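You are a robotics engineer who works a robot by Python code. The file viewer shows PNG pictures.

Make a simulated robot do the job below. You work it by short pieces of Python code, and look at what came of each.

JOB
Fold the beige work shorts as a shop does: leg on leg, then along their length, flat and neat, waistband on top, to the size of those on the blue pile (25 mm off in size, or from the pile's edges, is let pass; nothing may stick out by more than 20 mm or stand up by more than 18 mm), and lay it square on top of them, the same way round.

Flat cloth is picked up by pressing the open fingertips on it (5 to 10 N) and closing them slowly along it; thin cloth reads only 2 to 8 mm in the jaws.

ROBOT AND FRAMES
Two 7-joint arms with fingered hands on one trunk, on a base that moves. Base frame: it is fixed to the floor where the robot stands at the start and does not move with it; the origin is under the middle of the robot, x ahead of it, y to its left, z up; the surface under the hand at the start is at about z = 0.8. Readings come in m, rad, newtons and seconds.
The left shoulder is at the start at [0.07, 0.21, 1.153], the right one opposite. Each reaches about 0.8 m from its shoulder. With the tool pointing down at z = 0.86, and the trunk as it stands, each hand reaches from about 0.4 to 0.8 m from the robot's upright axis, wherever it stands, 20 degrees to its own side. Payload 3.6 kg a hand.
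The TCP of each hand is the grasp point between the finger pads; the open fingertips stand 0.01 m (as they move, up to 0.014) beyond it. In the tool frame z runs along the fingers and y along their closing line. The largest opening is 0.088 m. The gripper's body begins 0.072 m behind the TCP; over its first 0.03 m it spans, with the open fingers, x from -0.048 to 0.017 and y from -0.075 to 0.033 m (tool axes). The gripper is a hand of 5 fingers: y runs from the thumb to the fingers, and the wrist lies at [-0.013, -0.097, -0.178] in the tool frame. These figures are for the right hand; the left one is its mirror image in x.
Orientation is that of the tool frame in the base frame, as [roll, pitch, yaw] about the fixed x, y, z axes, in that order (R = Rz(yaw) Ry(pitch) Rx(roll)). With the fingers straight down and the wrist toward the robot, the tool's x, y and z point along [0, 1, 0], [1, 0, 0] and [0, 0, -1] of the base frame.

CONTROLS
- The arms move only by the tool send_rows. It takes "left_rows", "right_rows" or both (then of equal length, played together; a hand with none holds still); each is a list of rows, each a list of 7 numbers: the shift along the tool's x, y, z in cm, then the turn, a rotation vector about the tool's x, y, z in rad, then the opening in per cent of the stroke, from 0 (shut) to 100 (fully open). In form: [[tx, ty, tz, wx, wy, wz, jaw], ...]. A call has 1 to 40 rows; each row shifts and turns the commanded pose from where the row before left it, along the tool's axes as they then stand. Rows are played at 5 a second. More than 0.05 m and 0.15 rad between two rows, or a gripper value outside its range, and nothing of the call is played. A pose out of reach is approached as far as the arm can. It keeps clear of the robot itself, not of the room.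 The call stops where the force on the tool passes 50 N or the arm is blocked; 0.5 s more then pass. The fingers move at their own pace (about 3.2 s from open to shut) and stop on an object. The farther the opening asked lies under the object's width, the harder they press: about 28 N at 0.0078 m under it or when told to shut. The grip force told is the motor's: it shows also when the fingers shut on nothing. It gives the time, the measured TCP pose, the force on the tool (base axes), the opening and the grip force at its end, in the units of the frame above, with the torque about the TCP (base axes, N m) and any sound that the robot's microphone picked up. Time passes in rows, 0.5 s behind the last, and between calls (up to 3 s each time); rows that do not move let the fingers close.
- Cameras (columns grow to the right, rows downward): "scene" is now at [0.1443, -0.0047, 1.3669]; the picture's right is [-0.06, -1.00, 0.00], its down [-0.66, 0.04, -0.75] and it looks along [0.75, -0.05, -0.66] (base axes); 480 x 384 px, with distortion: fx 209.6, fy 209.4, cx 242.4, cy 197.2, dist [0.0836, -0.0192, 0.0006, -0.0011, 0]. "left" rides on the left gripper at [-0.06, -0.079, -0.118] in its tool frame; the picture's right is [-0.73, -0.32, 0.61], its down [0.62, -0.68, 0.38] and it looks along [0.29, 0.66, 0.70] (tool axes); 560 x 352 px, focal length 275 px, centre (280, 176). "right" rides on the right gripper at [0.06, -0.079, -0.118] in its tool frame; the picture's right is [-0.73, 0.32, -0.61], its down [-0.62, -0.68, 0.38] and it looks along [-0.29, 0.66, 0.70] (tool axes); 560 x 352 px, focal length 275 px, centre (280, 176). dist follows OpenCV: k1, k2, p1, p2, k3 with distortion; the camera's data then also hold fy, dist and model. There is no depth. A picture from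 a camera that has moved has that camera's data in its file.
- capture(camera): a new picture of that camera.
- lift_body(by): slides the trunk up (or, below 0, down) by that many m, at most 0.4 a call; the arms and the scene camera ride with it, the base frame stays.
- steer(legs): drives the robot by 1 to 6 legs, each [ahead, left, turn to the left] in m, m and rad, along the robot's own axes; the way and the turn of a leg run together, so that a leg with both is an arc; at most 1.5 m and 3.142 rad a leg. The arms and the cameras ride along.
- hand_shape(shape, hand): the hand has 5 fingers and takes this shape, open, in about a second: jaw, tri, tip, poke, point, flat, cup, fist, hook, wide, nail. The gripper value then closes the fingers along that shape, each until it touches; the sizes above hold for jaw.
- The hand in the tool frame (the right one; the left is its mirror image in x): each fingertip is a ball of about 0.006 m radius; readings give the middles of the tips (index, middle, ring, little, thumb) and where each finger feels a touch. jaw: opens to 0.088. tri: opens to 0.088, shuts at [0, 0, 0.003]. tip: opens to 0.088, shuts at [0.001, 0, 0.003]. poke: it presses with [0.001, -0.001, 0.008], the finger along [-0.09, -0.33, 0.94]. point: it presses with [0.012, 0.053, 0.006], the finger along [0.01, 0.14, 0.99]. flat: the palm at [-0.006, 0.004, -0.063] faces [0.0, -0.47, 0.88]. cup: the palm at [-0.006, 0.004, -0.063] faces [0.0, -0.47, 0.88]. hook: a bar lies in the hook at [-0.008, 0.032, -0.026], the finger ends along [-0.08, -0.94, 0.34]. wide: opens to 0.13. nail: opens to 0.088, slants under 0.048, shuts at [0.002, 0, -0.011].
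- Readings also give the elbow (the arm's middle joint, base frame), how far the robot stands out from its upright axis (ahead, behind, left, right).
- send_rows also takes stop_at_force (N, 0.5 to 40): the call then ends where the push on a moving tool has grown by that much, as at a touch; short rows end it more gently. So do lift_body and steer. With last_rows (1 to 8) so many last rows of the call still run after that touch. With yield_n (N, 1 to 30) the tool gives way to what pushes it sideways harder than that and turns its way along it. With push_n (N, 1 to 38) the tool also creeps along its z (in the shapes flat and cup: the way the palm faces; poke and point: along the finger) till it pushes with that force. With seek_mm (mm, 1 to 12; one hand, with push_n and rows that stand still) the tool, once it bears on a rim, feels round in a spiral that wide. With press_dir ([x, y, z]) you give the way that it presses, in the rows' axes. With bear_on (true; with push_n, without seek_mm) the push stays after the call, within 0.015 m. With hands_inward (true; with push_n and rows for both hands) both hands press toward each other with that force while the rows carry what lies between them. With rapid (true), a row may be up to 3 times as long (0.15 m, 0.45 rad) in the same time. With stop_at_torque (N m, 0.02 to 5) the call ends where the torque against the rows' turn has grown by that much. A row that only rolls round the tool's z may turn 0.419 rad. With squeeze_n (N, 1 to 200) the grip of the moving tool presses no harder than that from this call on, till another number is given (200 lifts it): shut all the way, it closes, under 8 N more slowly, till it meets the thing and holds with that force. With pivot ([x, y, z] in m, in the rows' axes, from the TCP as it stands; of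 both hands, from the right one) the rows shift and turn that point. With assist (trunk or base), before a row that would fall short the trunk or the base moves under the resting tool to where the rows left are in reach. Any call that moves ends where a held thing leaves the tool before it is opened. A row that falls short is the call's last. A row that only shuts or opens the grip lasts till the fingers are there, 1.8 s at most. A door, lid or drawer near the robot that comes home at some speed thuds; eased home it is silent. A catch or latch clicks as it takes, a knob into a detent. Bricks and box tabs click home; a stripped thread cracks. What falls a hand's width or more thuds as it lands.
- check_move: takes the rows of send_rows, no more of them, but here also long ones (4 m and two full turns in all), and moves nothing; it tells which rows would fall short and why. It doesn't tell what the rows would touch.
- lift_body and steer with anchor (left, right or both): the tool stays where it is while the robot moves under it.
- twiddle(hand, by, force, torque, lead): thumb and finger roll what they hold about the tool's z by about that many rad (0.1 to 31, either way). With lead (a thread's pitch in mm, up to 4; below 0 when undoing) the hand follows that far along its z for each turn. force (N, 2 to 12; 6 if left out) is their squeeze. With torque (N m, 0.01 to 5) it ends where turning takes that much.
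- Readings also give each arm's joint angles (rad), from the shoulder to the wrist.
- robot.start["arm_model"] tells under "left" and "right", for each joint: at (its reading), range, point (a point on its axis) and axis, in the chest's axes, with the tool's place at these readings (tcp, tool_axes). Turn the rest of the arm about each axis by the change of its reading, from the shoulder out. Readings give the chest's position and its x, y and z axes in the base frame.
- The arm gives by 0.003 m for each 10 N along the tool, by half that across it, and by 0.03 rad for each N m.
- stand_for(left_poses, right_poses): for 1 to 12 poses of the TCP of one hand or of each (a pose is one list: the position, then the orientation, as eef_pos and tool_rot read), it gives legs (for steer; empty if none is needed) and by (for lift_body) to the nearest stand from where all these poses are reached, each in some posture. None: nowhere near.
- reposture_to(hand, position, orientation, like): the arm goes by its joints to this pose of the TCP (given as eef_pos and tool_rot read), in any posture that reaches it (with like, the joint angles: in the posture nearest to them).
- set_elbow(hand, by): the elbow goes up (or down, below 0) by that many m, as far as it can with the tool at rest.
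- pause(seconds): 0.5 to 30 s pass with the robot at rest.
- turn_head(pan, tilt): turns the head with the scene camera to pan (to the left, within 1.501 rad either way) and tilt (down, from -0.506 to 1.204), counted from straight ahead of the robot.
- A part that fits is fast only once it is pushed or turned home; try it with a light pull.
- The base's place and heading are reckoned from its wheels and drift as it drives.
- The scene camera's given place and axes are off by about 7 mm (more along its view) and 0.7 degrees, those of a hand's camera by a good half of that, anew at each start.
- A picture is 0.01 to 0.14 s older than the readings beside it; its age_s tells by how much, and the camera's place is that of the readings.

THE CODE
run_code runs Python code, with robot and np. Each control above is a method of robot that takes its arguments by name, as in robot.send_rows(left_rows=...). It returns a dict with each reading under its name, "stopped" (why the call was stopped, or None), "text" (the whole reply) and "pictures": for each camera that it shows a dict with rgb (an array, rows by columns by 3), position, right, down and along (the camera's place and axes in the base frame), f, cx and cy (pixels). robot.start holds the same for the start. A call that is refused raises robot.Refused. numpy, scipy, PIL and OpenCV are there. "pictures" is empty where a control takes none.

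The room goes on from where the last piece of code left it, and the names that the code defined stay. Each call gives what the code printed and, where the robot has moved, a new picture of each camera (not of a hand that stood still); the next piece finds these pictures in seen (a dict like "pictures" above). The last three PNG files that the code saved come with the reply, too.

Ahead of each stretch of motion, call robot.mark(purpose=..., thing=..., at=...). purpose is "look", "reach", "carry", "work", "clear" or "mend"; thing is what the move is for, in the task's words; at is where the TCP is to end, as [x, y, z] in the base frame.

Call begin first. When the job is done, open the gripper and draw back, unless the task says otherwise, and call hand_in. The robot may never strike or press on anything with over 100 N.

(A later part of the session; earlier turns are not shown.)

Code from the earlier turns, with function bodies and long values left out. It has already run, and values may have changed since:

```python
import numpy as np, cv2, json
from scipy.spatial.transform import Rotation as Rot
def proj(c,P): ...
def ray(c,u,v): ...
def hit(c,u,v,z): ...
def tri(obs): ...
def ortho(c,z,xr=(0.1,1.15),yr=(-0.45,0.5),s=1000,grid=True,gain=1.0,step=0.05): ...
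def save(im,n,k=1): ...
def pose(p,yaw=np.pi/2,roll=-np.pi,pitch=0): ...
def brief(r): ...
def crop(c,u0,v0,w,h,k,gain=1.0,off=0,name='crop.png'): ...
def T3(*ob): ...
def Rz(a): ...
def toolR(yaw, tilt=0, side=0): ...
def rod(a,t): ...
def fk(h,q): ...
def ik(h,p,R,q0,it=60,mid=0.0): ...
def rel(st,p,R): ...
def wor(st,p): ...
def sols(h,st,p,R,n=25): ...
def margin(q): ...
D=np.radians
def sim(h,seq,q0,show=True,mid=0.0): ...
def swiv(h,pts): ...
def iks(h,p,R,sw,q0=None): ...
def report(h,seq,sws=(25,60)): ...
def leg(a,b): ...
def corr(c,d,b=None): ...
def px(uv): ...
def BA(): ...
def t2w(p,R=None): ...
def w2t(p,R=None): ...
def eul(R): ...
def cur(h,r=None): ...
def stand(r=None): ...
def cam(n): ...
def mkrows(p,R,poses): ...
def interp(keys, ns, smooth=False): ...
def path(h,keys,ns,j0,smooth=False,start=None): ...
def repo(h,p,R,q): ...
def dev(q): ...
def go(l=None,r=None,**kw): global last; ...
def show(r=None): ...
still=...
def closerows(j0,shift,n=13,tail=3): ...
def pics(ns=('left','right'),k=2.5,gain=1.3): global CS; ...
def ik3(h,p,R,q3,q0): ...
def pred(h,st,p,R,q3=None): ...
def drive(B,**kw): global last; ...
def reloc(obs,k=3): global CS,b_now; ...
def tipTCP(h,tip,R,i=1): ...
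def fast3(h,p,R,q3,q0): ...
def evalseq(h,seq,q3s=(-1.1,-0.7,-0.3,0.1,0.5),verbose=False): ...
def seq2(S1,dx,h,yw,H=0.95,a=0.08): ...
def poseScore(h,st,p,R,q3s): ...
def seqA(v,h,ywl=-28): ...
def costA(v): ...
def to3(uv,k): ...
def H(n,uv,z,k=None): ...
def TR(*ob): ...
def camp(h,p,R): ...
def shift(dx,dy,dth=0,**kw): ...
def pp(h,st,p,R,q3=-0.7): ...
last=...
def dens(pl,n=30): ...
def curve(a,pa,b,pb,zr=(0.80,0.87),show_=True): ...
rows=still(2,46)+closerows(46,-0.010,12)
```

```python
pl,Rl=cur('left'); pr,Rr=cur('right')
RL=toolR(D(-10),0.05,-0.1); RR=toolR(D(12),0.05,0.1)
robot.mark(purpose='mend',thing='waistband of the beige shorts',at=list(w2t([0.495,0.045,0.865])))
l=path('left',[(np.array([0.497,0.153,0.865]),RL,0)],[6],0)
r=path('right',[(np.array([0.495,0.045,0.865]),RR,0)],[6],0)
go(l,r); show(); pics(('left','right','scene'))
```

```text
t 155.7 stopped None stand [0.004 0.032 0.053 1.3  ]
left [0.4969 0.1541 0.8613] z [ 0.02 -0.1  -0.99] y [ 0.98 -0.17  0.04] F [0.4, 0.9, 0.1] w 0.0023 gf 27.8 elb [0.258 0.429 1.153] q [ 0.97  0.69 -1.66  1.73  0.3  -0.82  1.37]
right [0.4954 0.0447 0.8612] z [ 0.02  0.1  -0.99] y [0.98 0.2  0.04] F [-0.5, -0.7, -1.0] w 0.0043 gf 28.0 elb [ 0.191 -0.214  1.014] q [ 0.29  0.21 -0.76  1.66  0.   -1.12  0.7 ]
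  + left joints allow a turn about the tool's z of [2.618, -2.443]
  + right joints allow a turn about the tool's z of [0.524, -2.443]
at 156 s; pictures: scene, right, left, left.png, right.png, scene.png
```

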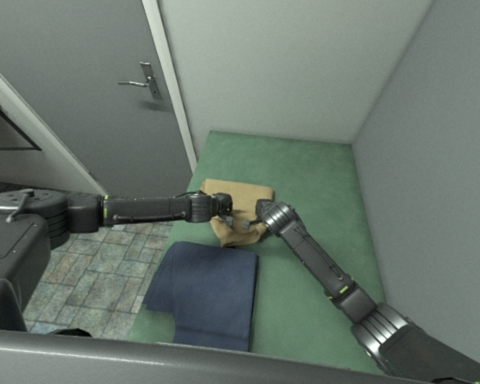

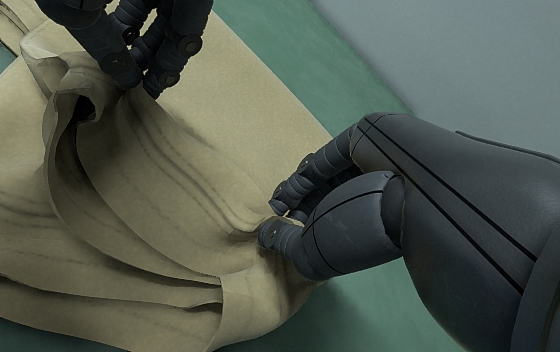

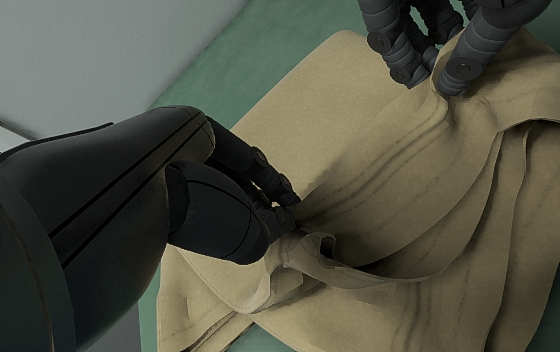

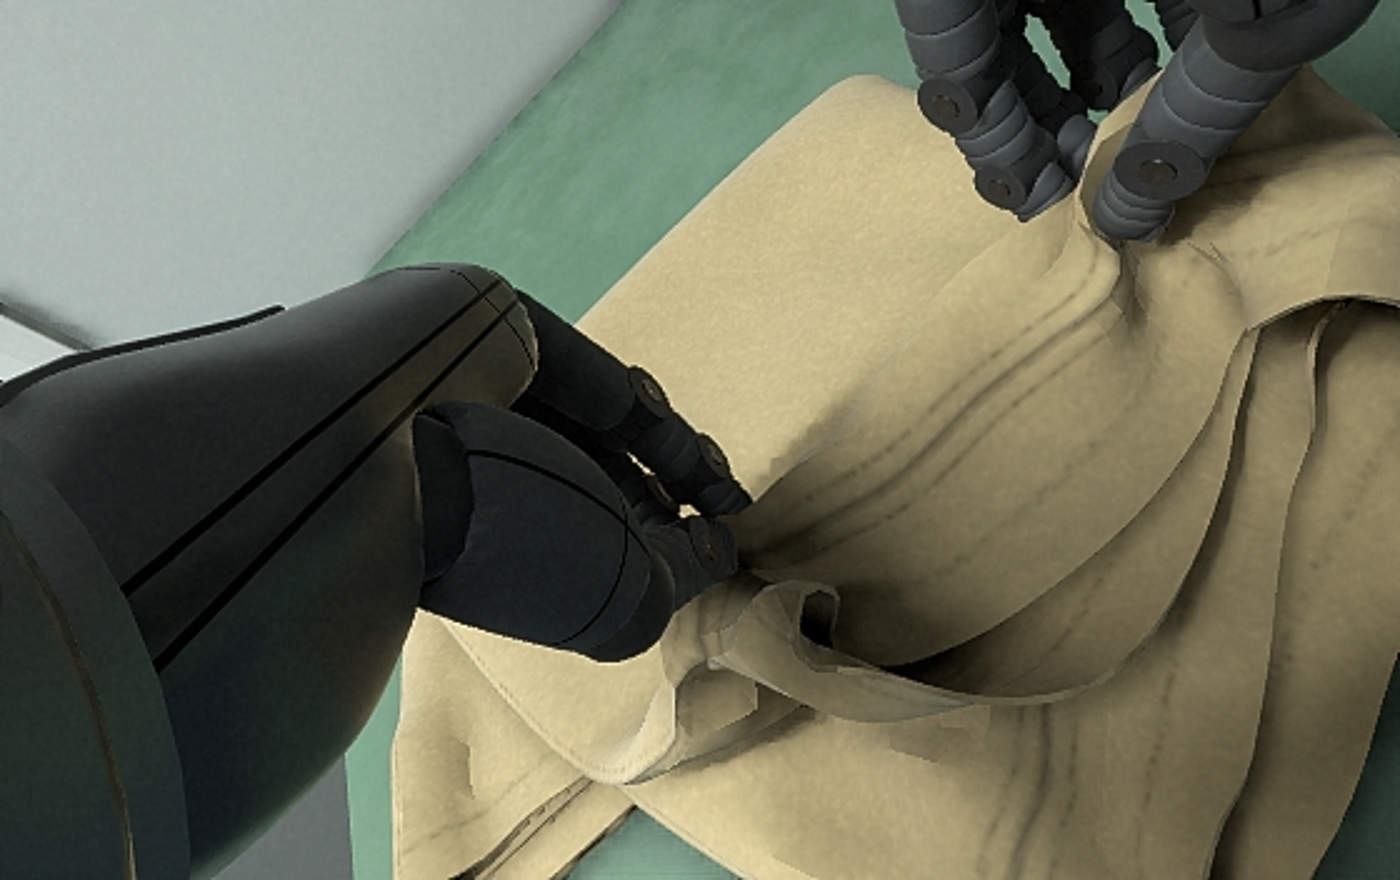

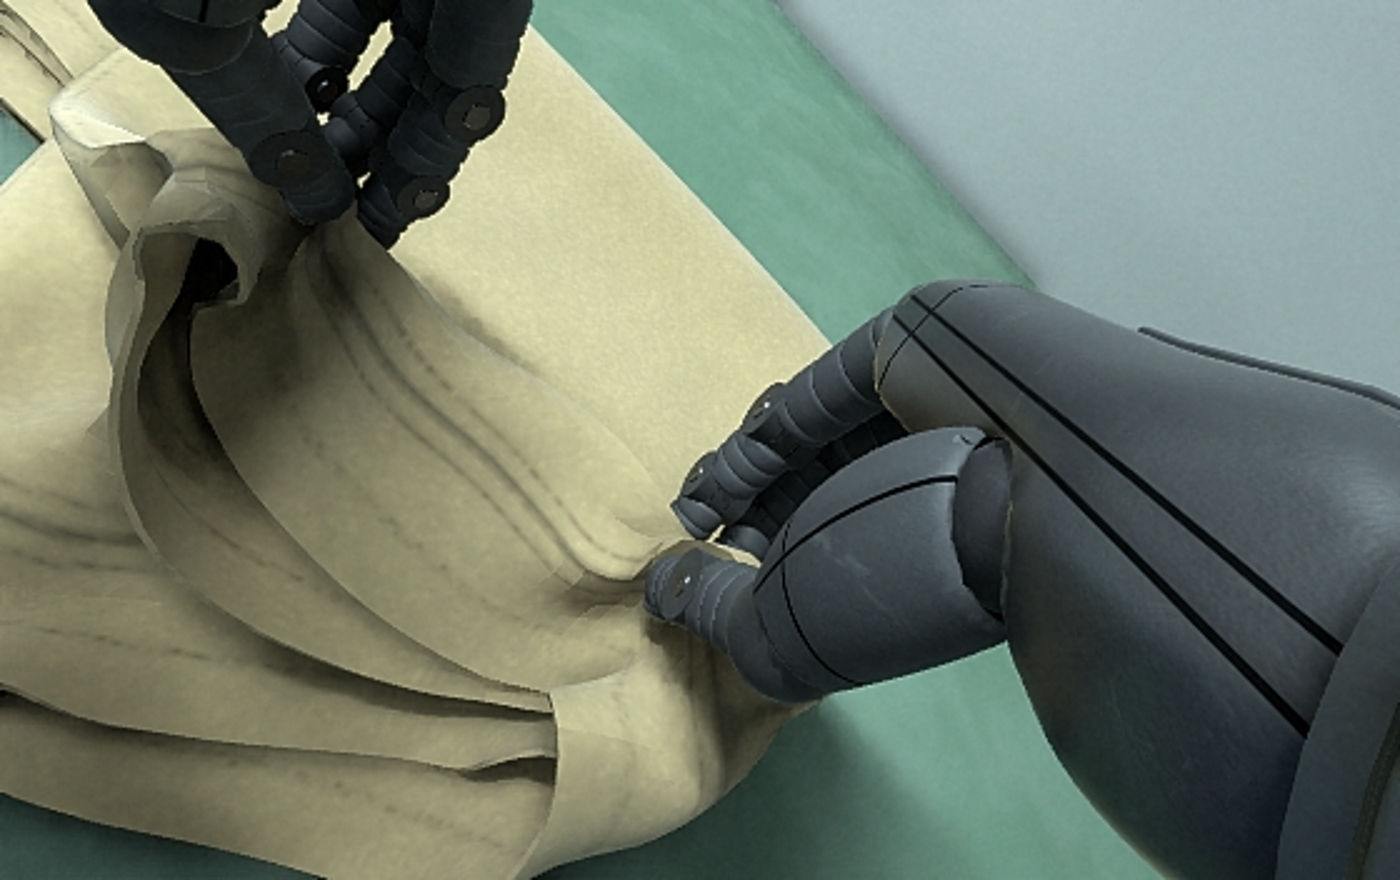

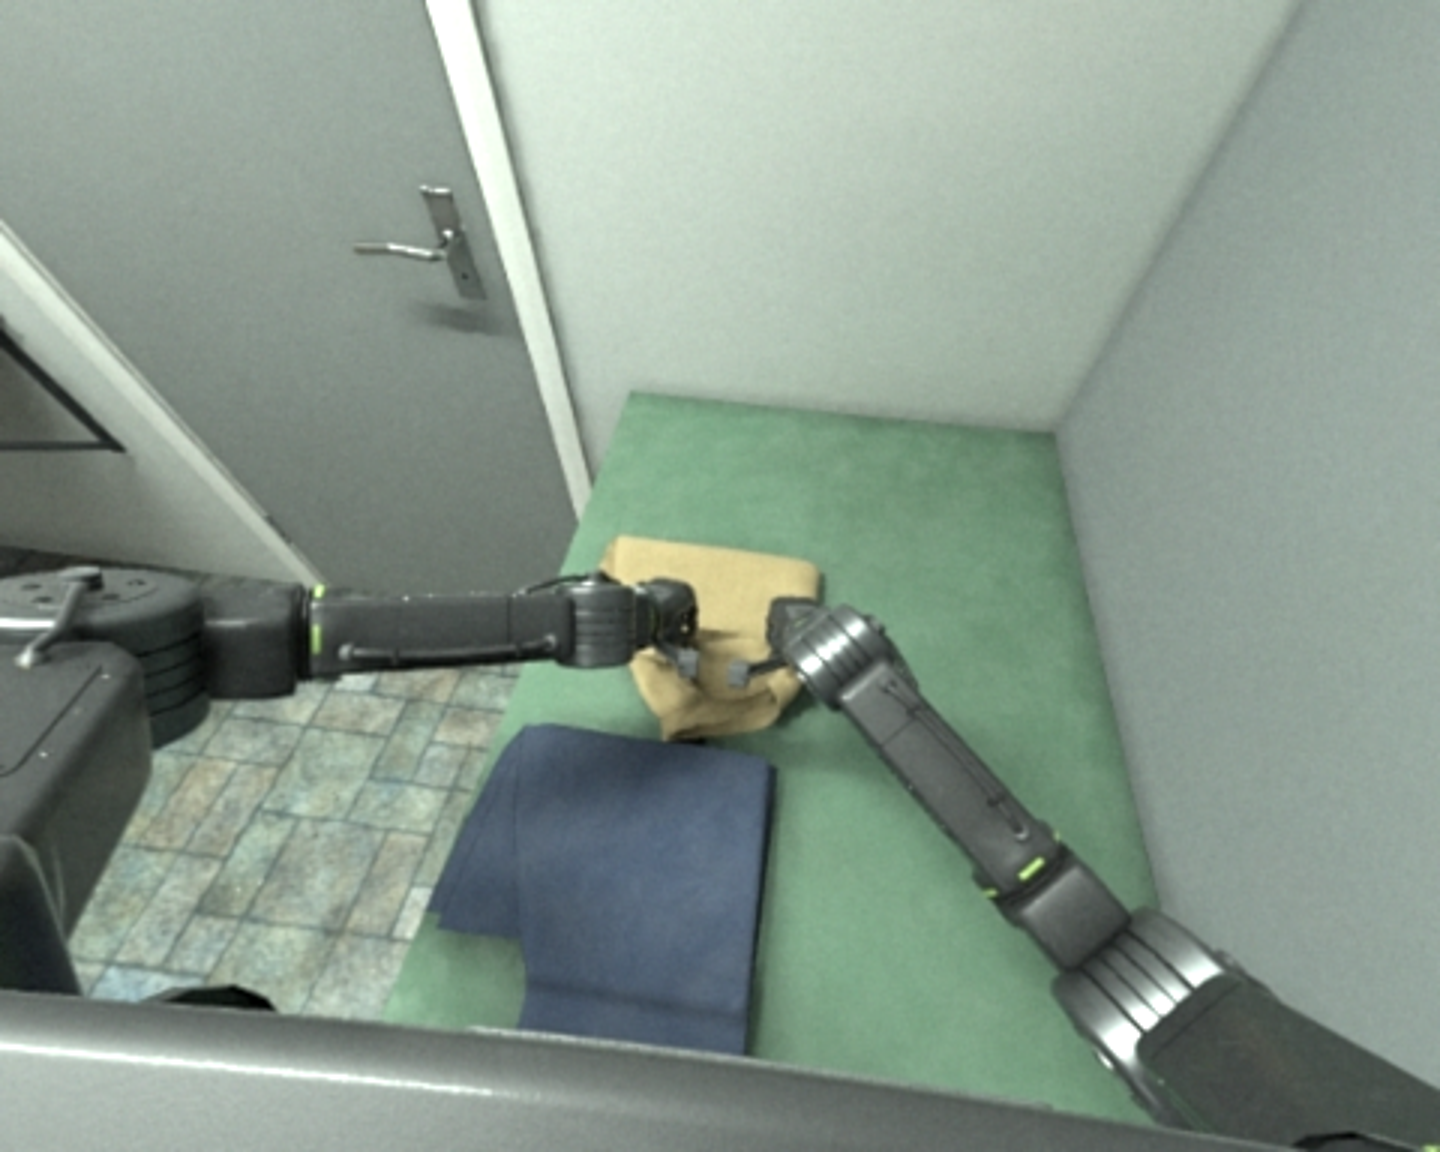

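```python
ims=[ortho(CS[n],0.806,(0.33,0.72),(-0.08,0.36),1500,gain=1.2) for n in ('scene','left','right')]
save(ims[0],'o_scene.png');save(ims[1],'o_left.png');save(ims[2],'o_right.png')
print(last['left_fingertips'],last['right_fingertips'])
for k in last:
    if 'touch' in k: print(k,last[k])
```

```text
[[-0.0059, 0.0097, 0.0038], [0.0091, 0.0075, 0.0025], [0.023, 0.0031, 0.0004], [0.0346, 0.0043, -0.01], [0.0011, 0.0025, -0.0013]] [[0.0039, 0.0094, 0.0033], [-0.0092, 0.0081, 0.0017], [-0.0233, 0.0038, 0.0], [-0.0357, 0.0052, -0.0095], [0.0008, -0.0046, 0.0013]]
at 156 s; pictures: o_scene.png, o_left.png, o_right.png
```

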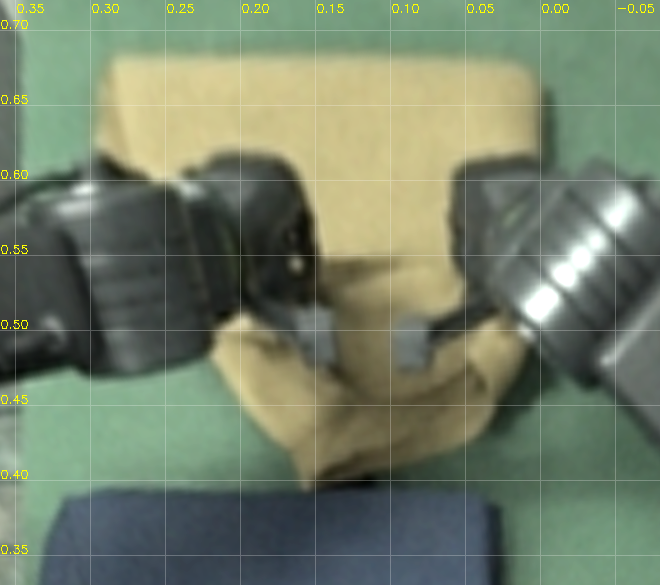

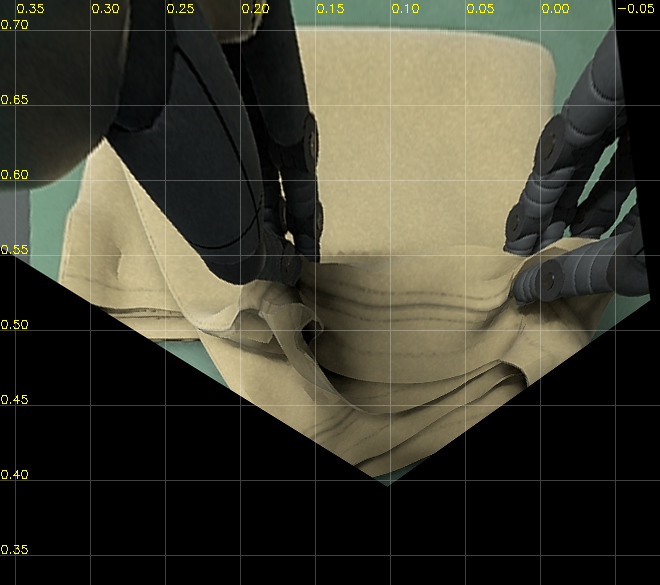

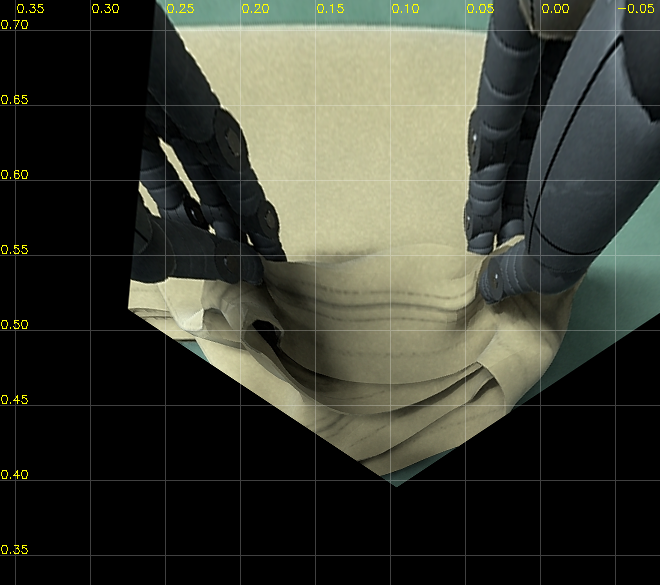

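```python
RL=toolR(D(-10),0.07,-0.1); RR=toolR(D(12),0.07,0.1)
robot.mark(purpose='mend',thing='waistband of the beige shorts',at=list(w2t([0.458,0.043,0.817])))
l=path('left',[(np.array([0.468,0.156,0.835]),RL,0),(np.array([0.460,0.157,0.818]),RL,0)],[4,3],0)
r=path('right',[(np.array([0.466,0.043,0.835]),RR,0),(np.array([0.458,0.042,0.818]),RR,0)],[4,3],0)
go(l,r); show()
n=10
op=still(3,0)+[[0,-1.2/n,0,0,0,0,50*(i+1)/n] for i in range(n)]+still(2,50)
go(op,op,push_n=3); show(); pics(('left','right','scene'))
```

```text
t 158.2 stopped None stand [0.003 0.031 0.053 1.3  ]
left [0.4602 0.1565 0.818 ] z [ 0.05 -0.12 -0.99] y [ 0.98 -0.16  0.07] F [0.4, 0.1, 1.8] w 0.0023 gf 28.2 elb [0.232 0.431 1.126] q [ 0.82  0.71 -1.66  1.73  0.07 -0.79  1.5 ]
right [0.4589 0.0425 0.8183] z [ 0.05  0.12 -0.99] y [0.98 0.2  0.07] F [1.2, 0.1, 1.6] w 0.0041 gf 27.8 elb [ 0.153 -0.222  1.004] q [ 0.16  0.23 -0.78  1.66 -0.12 -0.99  0.77]
  + left joints allow a turn about the tool's z of [5.76, -1.92]
  + right joints allow a turn about the tool's z of [0.698, -3.491]
t 162.0 stopped None stand [0.003 0.031 0.053 1.3  ]
left [0.4488 0.1581 0.816 ] z [ 0.05 -0.12 -0.99] y [ 0.98 -0.16  0.07] F [1.2, 0.4, 3.2] w 0.0454 gf 0.1 elb [0.225 0.435 1.124] q [ 0.79  0.72 -1.66  1.76  0.04 -0.8   1.51]
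right [0.4473 0.0407 0.8158] z [ 0.05  0.12 -0.99] y [0.98 0.2  0.07] F [1.5, 0.2, 3.8] w 0.0455 gf 0.0 elb [ 0.144 -0.225  1.002] q [ 0.13  0.24 -0.78  1.68 -0.14 -0.99  0.78]
  + left_mean force [1.88, 0.22, 3.08]
  + right_mean force [2.2, 0.07, 4.11]
  + left joints allow a turn about the tool's z of [5.76, -0.698]
  + right joints allow a turn about the tool's z of [0.698, -3.84]
at 162 s; pictures: scene, right, left, left.png, right.png, scene.png
```

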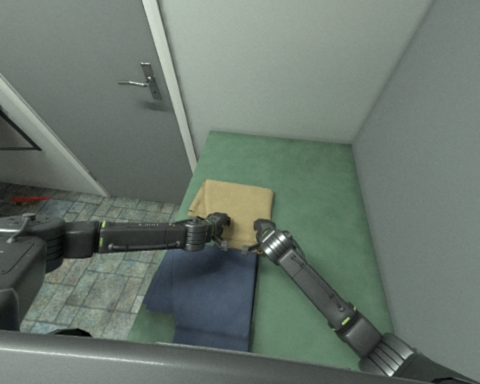

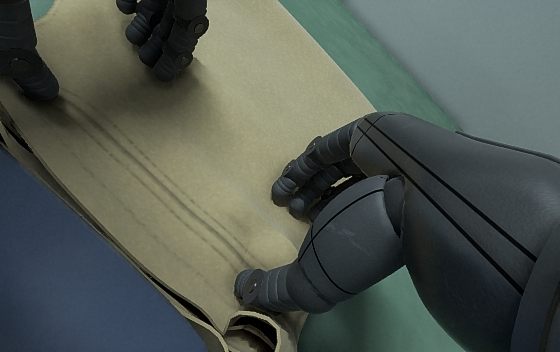

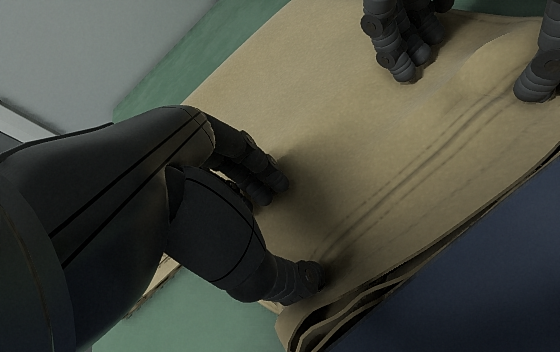

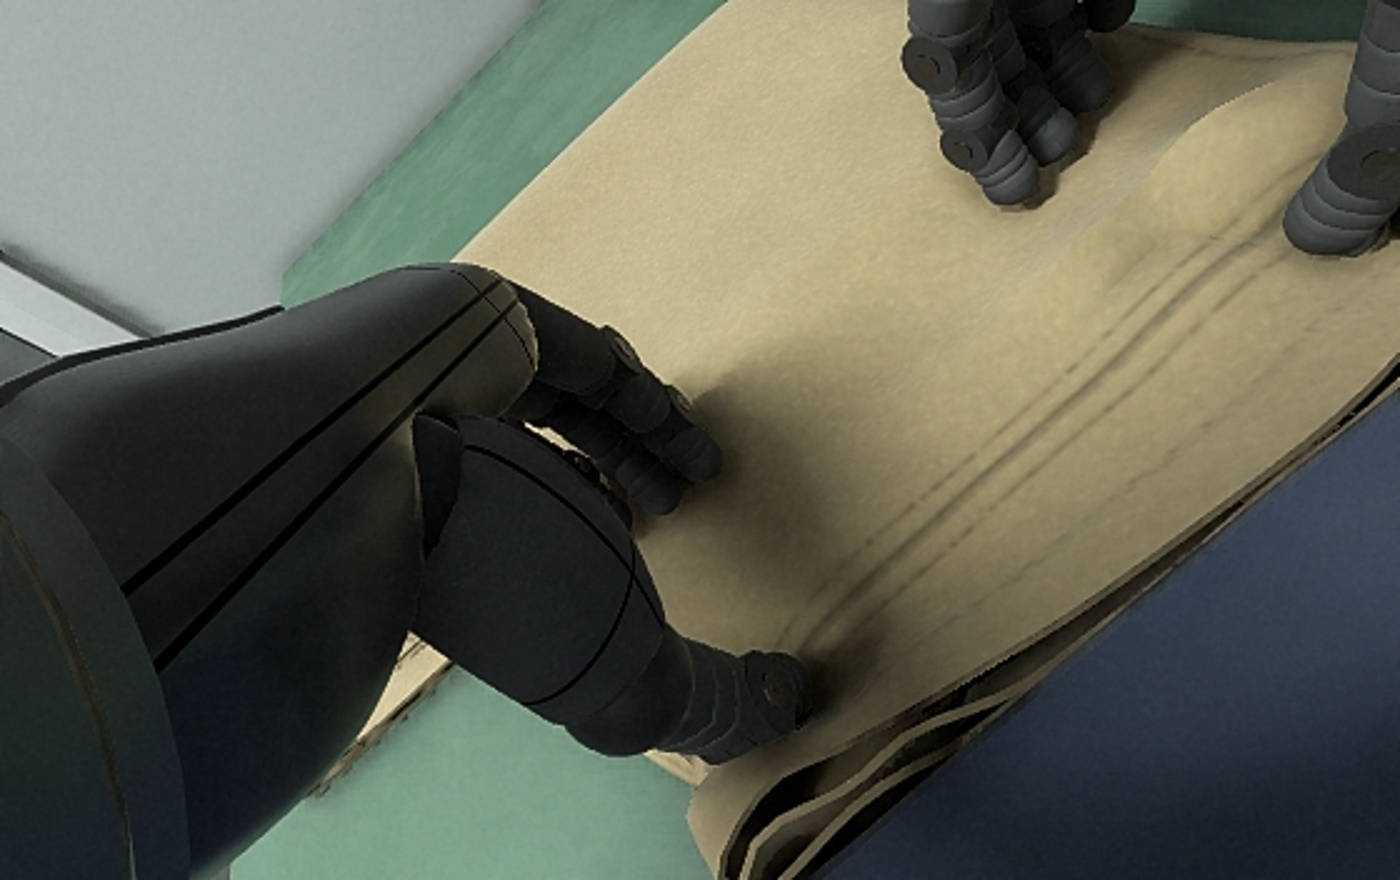

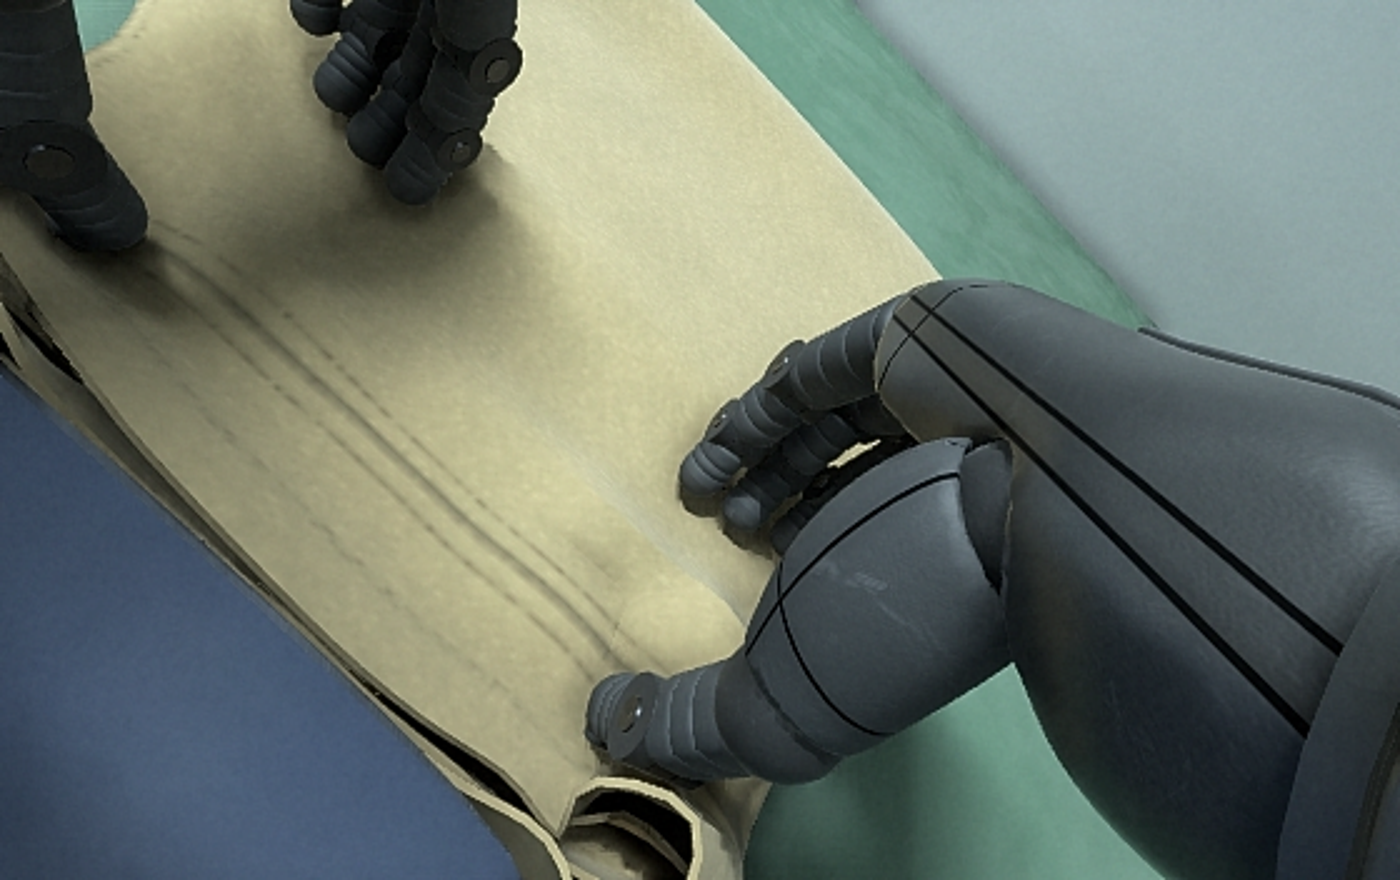

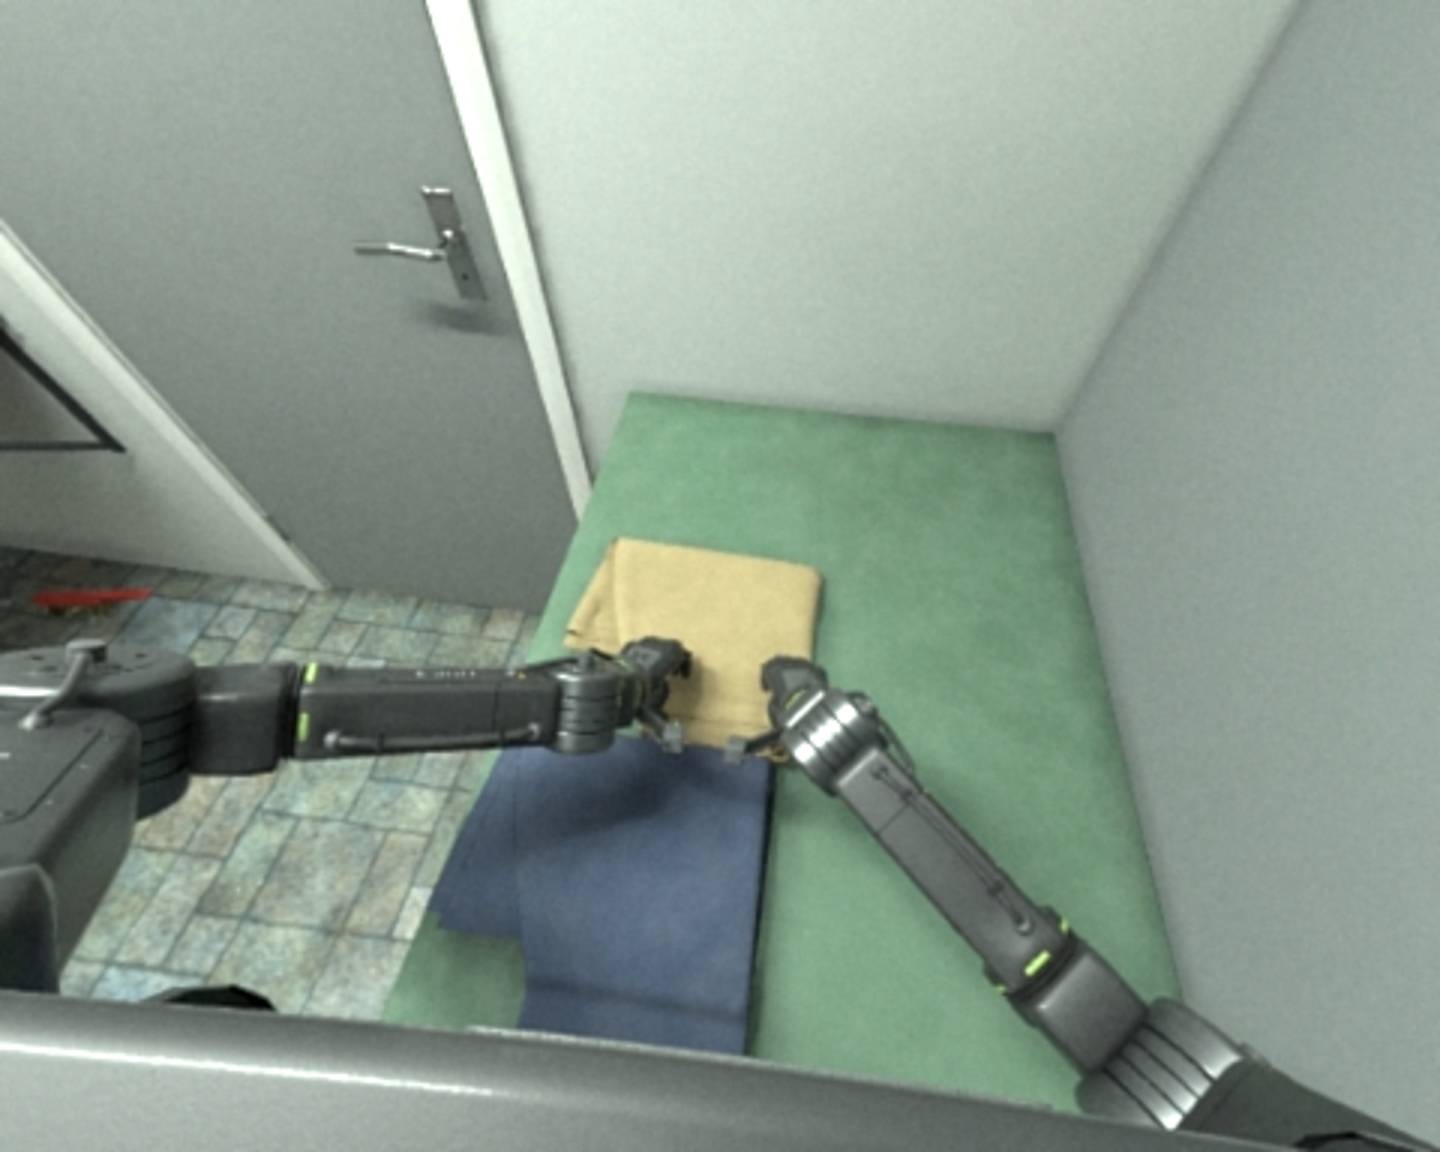

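```python
st=stand()
for a in (45,55):
    print('yaw',a)
    for q3 in (None,-1.2):
        pred('left',st,np.array([0.43,0.18,0.815]),toolR(D(-a),0.18,0),q3)
    for q3 in (None,-0.5,-1.1):
        pred('right',st,np.array([0.425,0.012,0.815]),toolR(D(a),0.18,0),q3)
    def lean(R,t): return Rot.from_euler('y',-t).as_matrix()@R
    for t in (0,0.3):
        pred('left',st,np.array([0.715,0.17,1.0]),lean(toolR(D(-a),0.18,0),t))
        pred('right',st,np.array([0.715,0.025,1.0]),lean(toolR(D(a),0.18,0),t))
print(robot.start['arm_model']['right'])
```

```text
yaw 45
l [0.43  0.18  0.815] e 0.000 q [ 0.79  0.86 -1.66  1.7   0.21 -0.25  0.82] elb [0.203 0.466 1.143] wr [0.349 0.279 0.973] wr rel [ 0.36  0.23 -0.33]
l [0.43  0.18  0.815] e 0.000 q [ 0.46  0.83 -1.2   1.7   0.69 -0.36  0.12] elb [0.157 0.458 1.102] wr [0.349 0.279 0.973] wr rel [ 0.36  0.23 -0.33]
r [0.425 0.012 0.815] e 0.000 q [ 0.11  0.46 -0.78  1.74  0.36 -0.67  0.07] elb [ 0.14  -0.291  1.021] wr [ 0.344 -0.087  0.973] wr rel [ 0.33 -0.14 -0.33]
r [0.425 0.012 0.815] e 0.000 q [-0.05  0.26 -0.5   1.74  0.43 -0.77 -0.3 ] elb [ 0.097 -0.241  0.999] wr [ 0.344 -0.087  0.973] wr rel [ 0.33 -0.14 -0.33]
r [0.425 0.012 0.815] e 0.000 q [ 0.33  0.6  -1.1   1.74  0.24 -0.6   0.46] elb [ 0.189 -0.322  1.051] wr [ 0.344 -0.087  0.973] wr rel [ 0.33 -0.14 -0.33]
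l [0.715 0.17  1.   ] e 0.000 q [ 1.35  0.24 -1.65  0.51  2.25 -0.69 -0.95] elb [0.353 0.303 1.231] wr [0.634 0.269 1.158] wr rel [ 0.64  0.2  -0.14]
r [0.715 0.025 1.   ] e 0.000 q [ 1.07  0.12 -0.78  0.72  1.07 -0.84 -0.49] elb [ 0.361 -0.178  1.172] wr [ 0.634 -0.074  1.158] wr rel [ 0.62 -0.14 -0.14]
l [0.715 0.17  1.   ] e 0.000 q [ 1.29  0.44 -1.65  0.93  2.14 -0.26 -0.97] elb [0.33  0.364 1.219] wr [0.591 0.269 1.127] wr rel [ 0.6   0.21 -0.17]
r [0.715 0.025 1.   ] e 0.000 q [ 0.89  0.22 -0.78  1.04  0.84 -0.6  -0.4 ] elb [ 0.332 -0.211  1.126] wr [ 0.591 -0.074  1.127] wr rel [ 0.58 -0.14 -0.17]
yaw 55
l [0.43  0.18  0.815] e 0.000 q [ 0.82  0.86 -1.66  1.63  1.09 -0.17 -0.15] elb [0.208 0.465 1.146] wr [0.367 0.291 0.973] wr rel [ 0.38  0.24 -0.33]
l [0.43  0.18  0.815] e 0.000 q [ 0.5   0.82 -1.2   1.63  1.22 -0.38 -0.49] elb [0.166 0.457 1.105] wr [0.367 0.291 0.973] wr rel [ 0.38  0.24 -0.33]
r [0.425 0.012 0.815] e 0.000 q [ 0.16  0.48 -0.78  1.7   0.65 -0.67 -0.26] elb [ 0.153 -0.297  1.026] wr [ 0.362 -0.099  0.973] wr rel [ 0.35 -0.15 -0.33]
r [0.425 0.012 0.815] e 0.000 q [ 0.01  0.29 -0.5   1.7   0.66 -0.82 -0.55] elb [ 0.113 -0.25   1.003] wr [ 0.362 -0.099  0.973] wr rel [ 0.35 -0.15 -0.33]
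r [0.425 0.012 0.815] e 0.000 q [ 0.37  0.62 -1.1   1.7   0.56 -0.53  0.09] elb [ 0.198 -0.326  1.058] wr [ 0.362 -0.099  0.973] wr rel [ 0.35 -0.15 -0.33]
l [0.715 0.17  1.   ] e 0.010 q [ 1.34  0.1  -1.65  0.19  2.45 -0.91 -1.29] elb [0.358 0.262 1.228] wr [0.641 0.28  1.159] wr rel [ 0.65  0.21 -0.14]
r [0.715 0.025 1.   ] e 0.000 q [ 1.17  0.06 -0.78  0.45  1.34 -0.89 -0.89] elb [ 0.371 -0.157  1.2  ] wr [ 0.652 -0.086  1.158] wr rel [ 0.64 -0.15 -0.14]
l [0.715 0.17  1.   ] e 0.000 q [ 1.3   0.39 -1.66  0.77 -0.68  0.47  1.73] elb [0.338 0.348 1.221] wr [0.609 0.281 1.132] wr rel [ 0.62  0.22 -0.17]
r [0.715 0.025 1.   ] e 0.000 q [ 0.95  0.21 -0.78  0.93  1.13 -0.66 -0.78] elb [ 0.342 -0.207  1.139] wr [ 0.609 -0.086  1.132] wr rel [ 0.6  -0.15 -0.17]
{'at': [2.57803, -0.17261, 2.56075, 0.71017, -2.52375, -1.34303, -0.23056], 'range': [[-1.15192, 2.96706], [-0.40143, 2.56563], [-2.56563, 2.56563], [0.03491, 2.51327], [-2.86234, 2.86234], [-1.41372, 1.41372], [-3.00197, 3.00197]], 'point': [[0.0667, -0.1431, 0.0003], [0.0667, -0.211, 0.0002], [0.1149, -0.1953, 0.077], [0.2495, -0.1742, 0.2455], [0.3258, -0.1798, 0.3062], [0.5024, -0.2239, 0.3843], [0.5357, -0.2238, 0.3406]], 'axis': [[0.0, -1.0, -0.0006], [0.8468, 0.0003, -0.5319], [0.524, 0.1712, 0.8344], [0.3884, 0.8238, -0.4129], [0.8915, -0.2226, 0.3945], [-0.1815, -0.9735, -0.139], [0.6056, 0.0007, -0.7958]], 'slides': [False, False, False, False, False, False, False], 'tcp': [0.6001, -0.2111, 0.207], 'tool_axes': [[-0.0004, 1.0, 0.0005], [1.0, 0.0004, 0.0048], [0.0048, 0.0005, -1.0]]}
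at 162 s; pictures: none, as the robot has not moved
```

```python
robot.mark(purpose='mend',thing='waistband corners of the beige shorts',at=list(w2t([0.425,0.012,0.87])))
pl,Rl=cur('left'); pr,Rr=cur('right')
l=path('left',[(pl+[0,0.003,0.03],toolR(D(-14),0.08,-0.08),54)],[3],50)
r=path('right',[(pr+[0,-0.003,0.03],toolR(D(14),0.08,0.07),54)],[3],50)
go(l,r)
last=robot.set_elbow(hand='right',by=-0.025); show()
RL=toolR(D(-48),0.18,0); RR=toolR(D(38),0.18,0)
st=stand(); pred('right',st,np.array([0.425,0.012,0.875]),RR); pred('right',st,np.array([0.425,0.012,0.815]),RR)
```

```text
t 164.1 stopped None stand [0.003 0.032 0.053 1.3  ]
left [0.448  0.1616 0.8444] z [ 0.06 -0.09 -0.99] y [ 0.97 -0.23  0.08] F [0.1, 0.8, 0.1] w 0.047 gf 0.1 elb [0.228 0.448 1.141] q [ 0.85  0.78 -1.67  1.86  0.09 -0.82  1.42]
right [0.4465 0.037  0.8441] z [ 0.06  0.09 -0.99] y [0.97 0.24 0.08] F [-0.3, -0.4, -0.3] w 0.0472 gf 0.1 elb [ 0.112 -0.194  0.994] q [ 0.02  0.12 -0.6   1.79 -0.16 -1.05  0.5 ]
r [0.425 0.012 0.875] e 0.000 q [ 0.    0.36 -0.6   1.96  0.23 -0.93  0.09] elb [ 0.111 -0.266  1.007] wr [ 0.333 -0.076  1.033] wr rel [ 0.32 -0.13 -0.27]
r [0.425 0.012 0.815] e 0.000 q [-0.03  0.31 -0.6   1.76  0.23 -0.74  0.02] elb [ 0.102 -0.254  1.003] wr [ 0.333 -0.076  0.973] wr rel [ 0.32 -0.13 -0.33]
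at 164 s; pictures: scene, right, left
```

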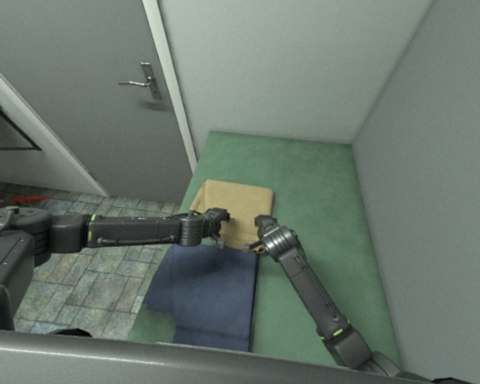

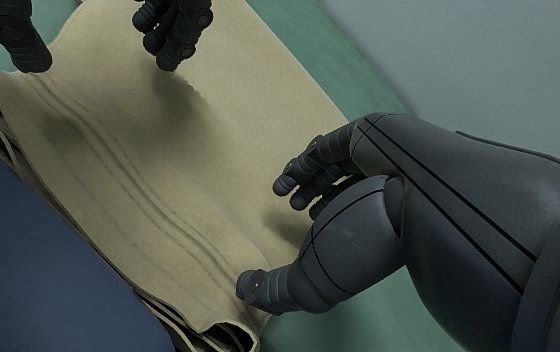

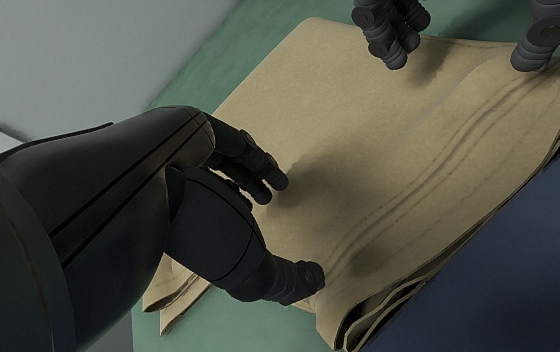

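```python
RL=toolR(D(-48),0.18,0); RR=toolR(D(36),0.17,0)
for p in ([0.425,0.012,0.85],[0.46,0.025,0.88],[0.52,0.025,0.94],[0.6,0.025,1.0]): pred('right',st,np.array(p),RR)
l=path('left',[(np.array([0.43,0.182,0.852]),RL,56)],[6],54)
r=path('right',[(np.array([0.425,0.012,0.852]),RR,56)],[6],54)
go(l,r); show(); pics(('left','right','scene'))
```

```text
r [0.425 0.012 0.85 ] e 0.000 q [-0.02  0.33 -0.6   1.89  0.18 -0.87  0.11] elb [ 0.104 -0.257  1.004] wr [ 0.331 -0.072  1.009] wr rel [ 0.32 -0.12 -0.29]
r [0.46  0.025 0.88 ] e 0.000 q [ 0.1   0.28 -0.6   1.86  0.23 -0.97  0.1 ] elb [ 0.14  -0.242  1.005] wr [ 0.366 -0.059  1.039] wr rel [ 0.36 -0.11 -0.26]
r [0.52  0.025 0.94 ] e 0.000 q [ 0.34  0.28 -0.6   1.81  0.36 -1.1   0.11] elb [ 0.207 -0.239  1.026] wr [ 0.426 -0.059  1.099] wr rel [ 0.42 -0.11 -0.2 ]
r [0.6   0.025 1.   ] e 0.000 q [ 0.63  0.25 -0.6   1.58  0.52 -1.15  0.06] elb [ 0.281 -0.224  1.071] wr [ 0.506 -0.059  1.159] wr rel [ 0.5  -0.12 -0.14]
t 165.7 stopped None stand [0.003 0.031 0.053 1.3  ]
left [0.4308 0.1819 0.8524] z [ 0.12 -0.13 -0.98] y [ 0.66 -0.73  0.18] F [0.3, 0.6, 0.6] w 0.0481 gf 0.1 elb [0.224 0.48  1.187] q [ 1.04  0.91 -1.9   1.82  0.13 -0.25  1.01]
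right [0.4246 0.0118 0.8515] z [ 0.14  0.1  -0.99] y [0.8  0.57 0.17] F [0.0, 0.0, -0.3] w 0.0482 gf 0.0 elb [ 0.123 -0.281  1.013] q [ 0.04  0.42 -0.71  1.91  0.14 -0.86  0.28]
  + left joints allow a turn about the tool's z of [4.887, -1.396]
  + right joints allow a turn about the tool's z of [0.873, -4.363]
at 166 s; pictures: scene, right, left, left.png, right.png, scene.png
```

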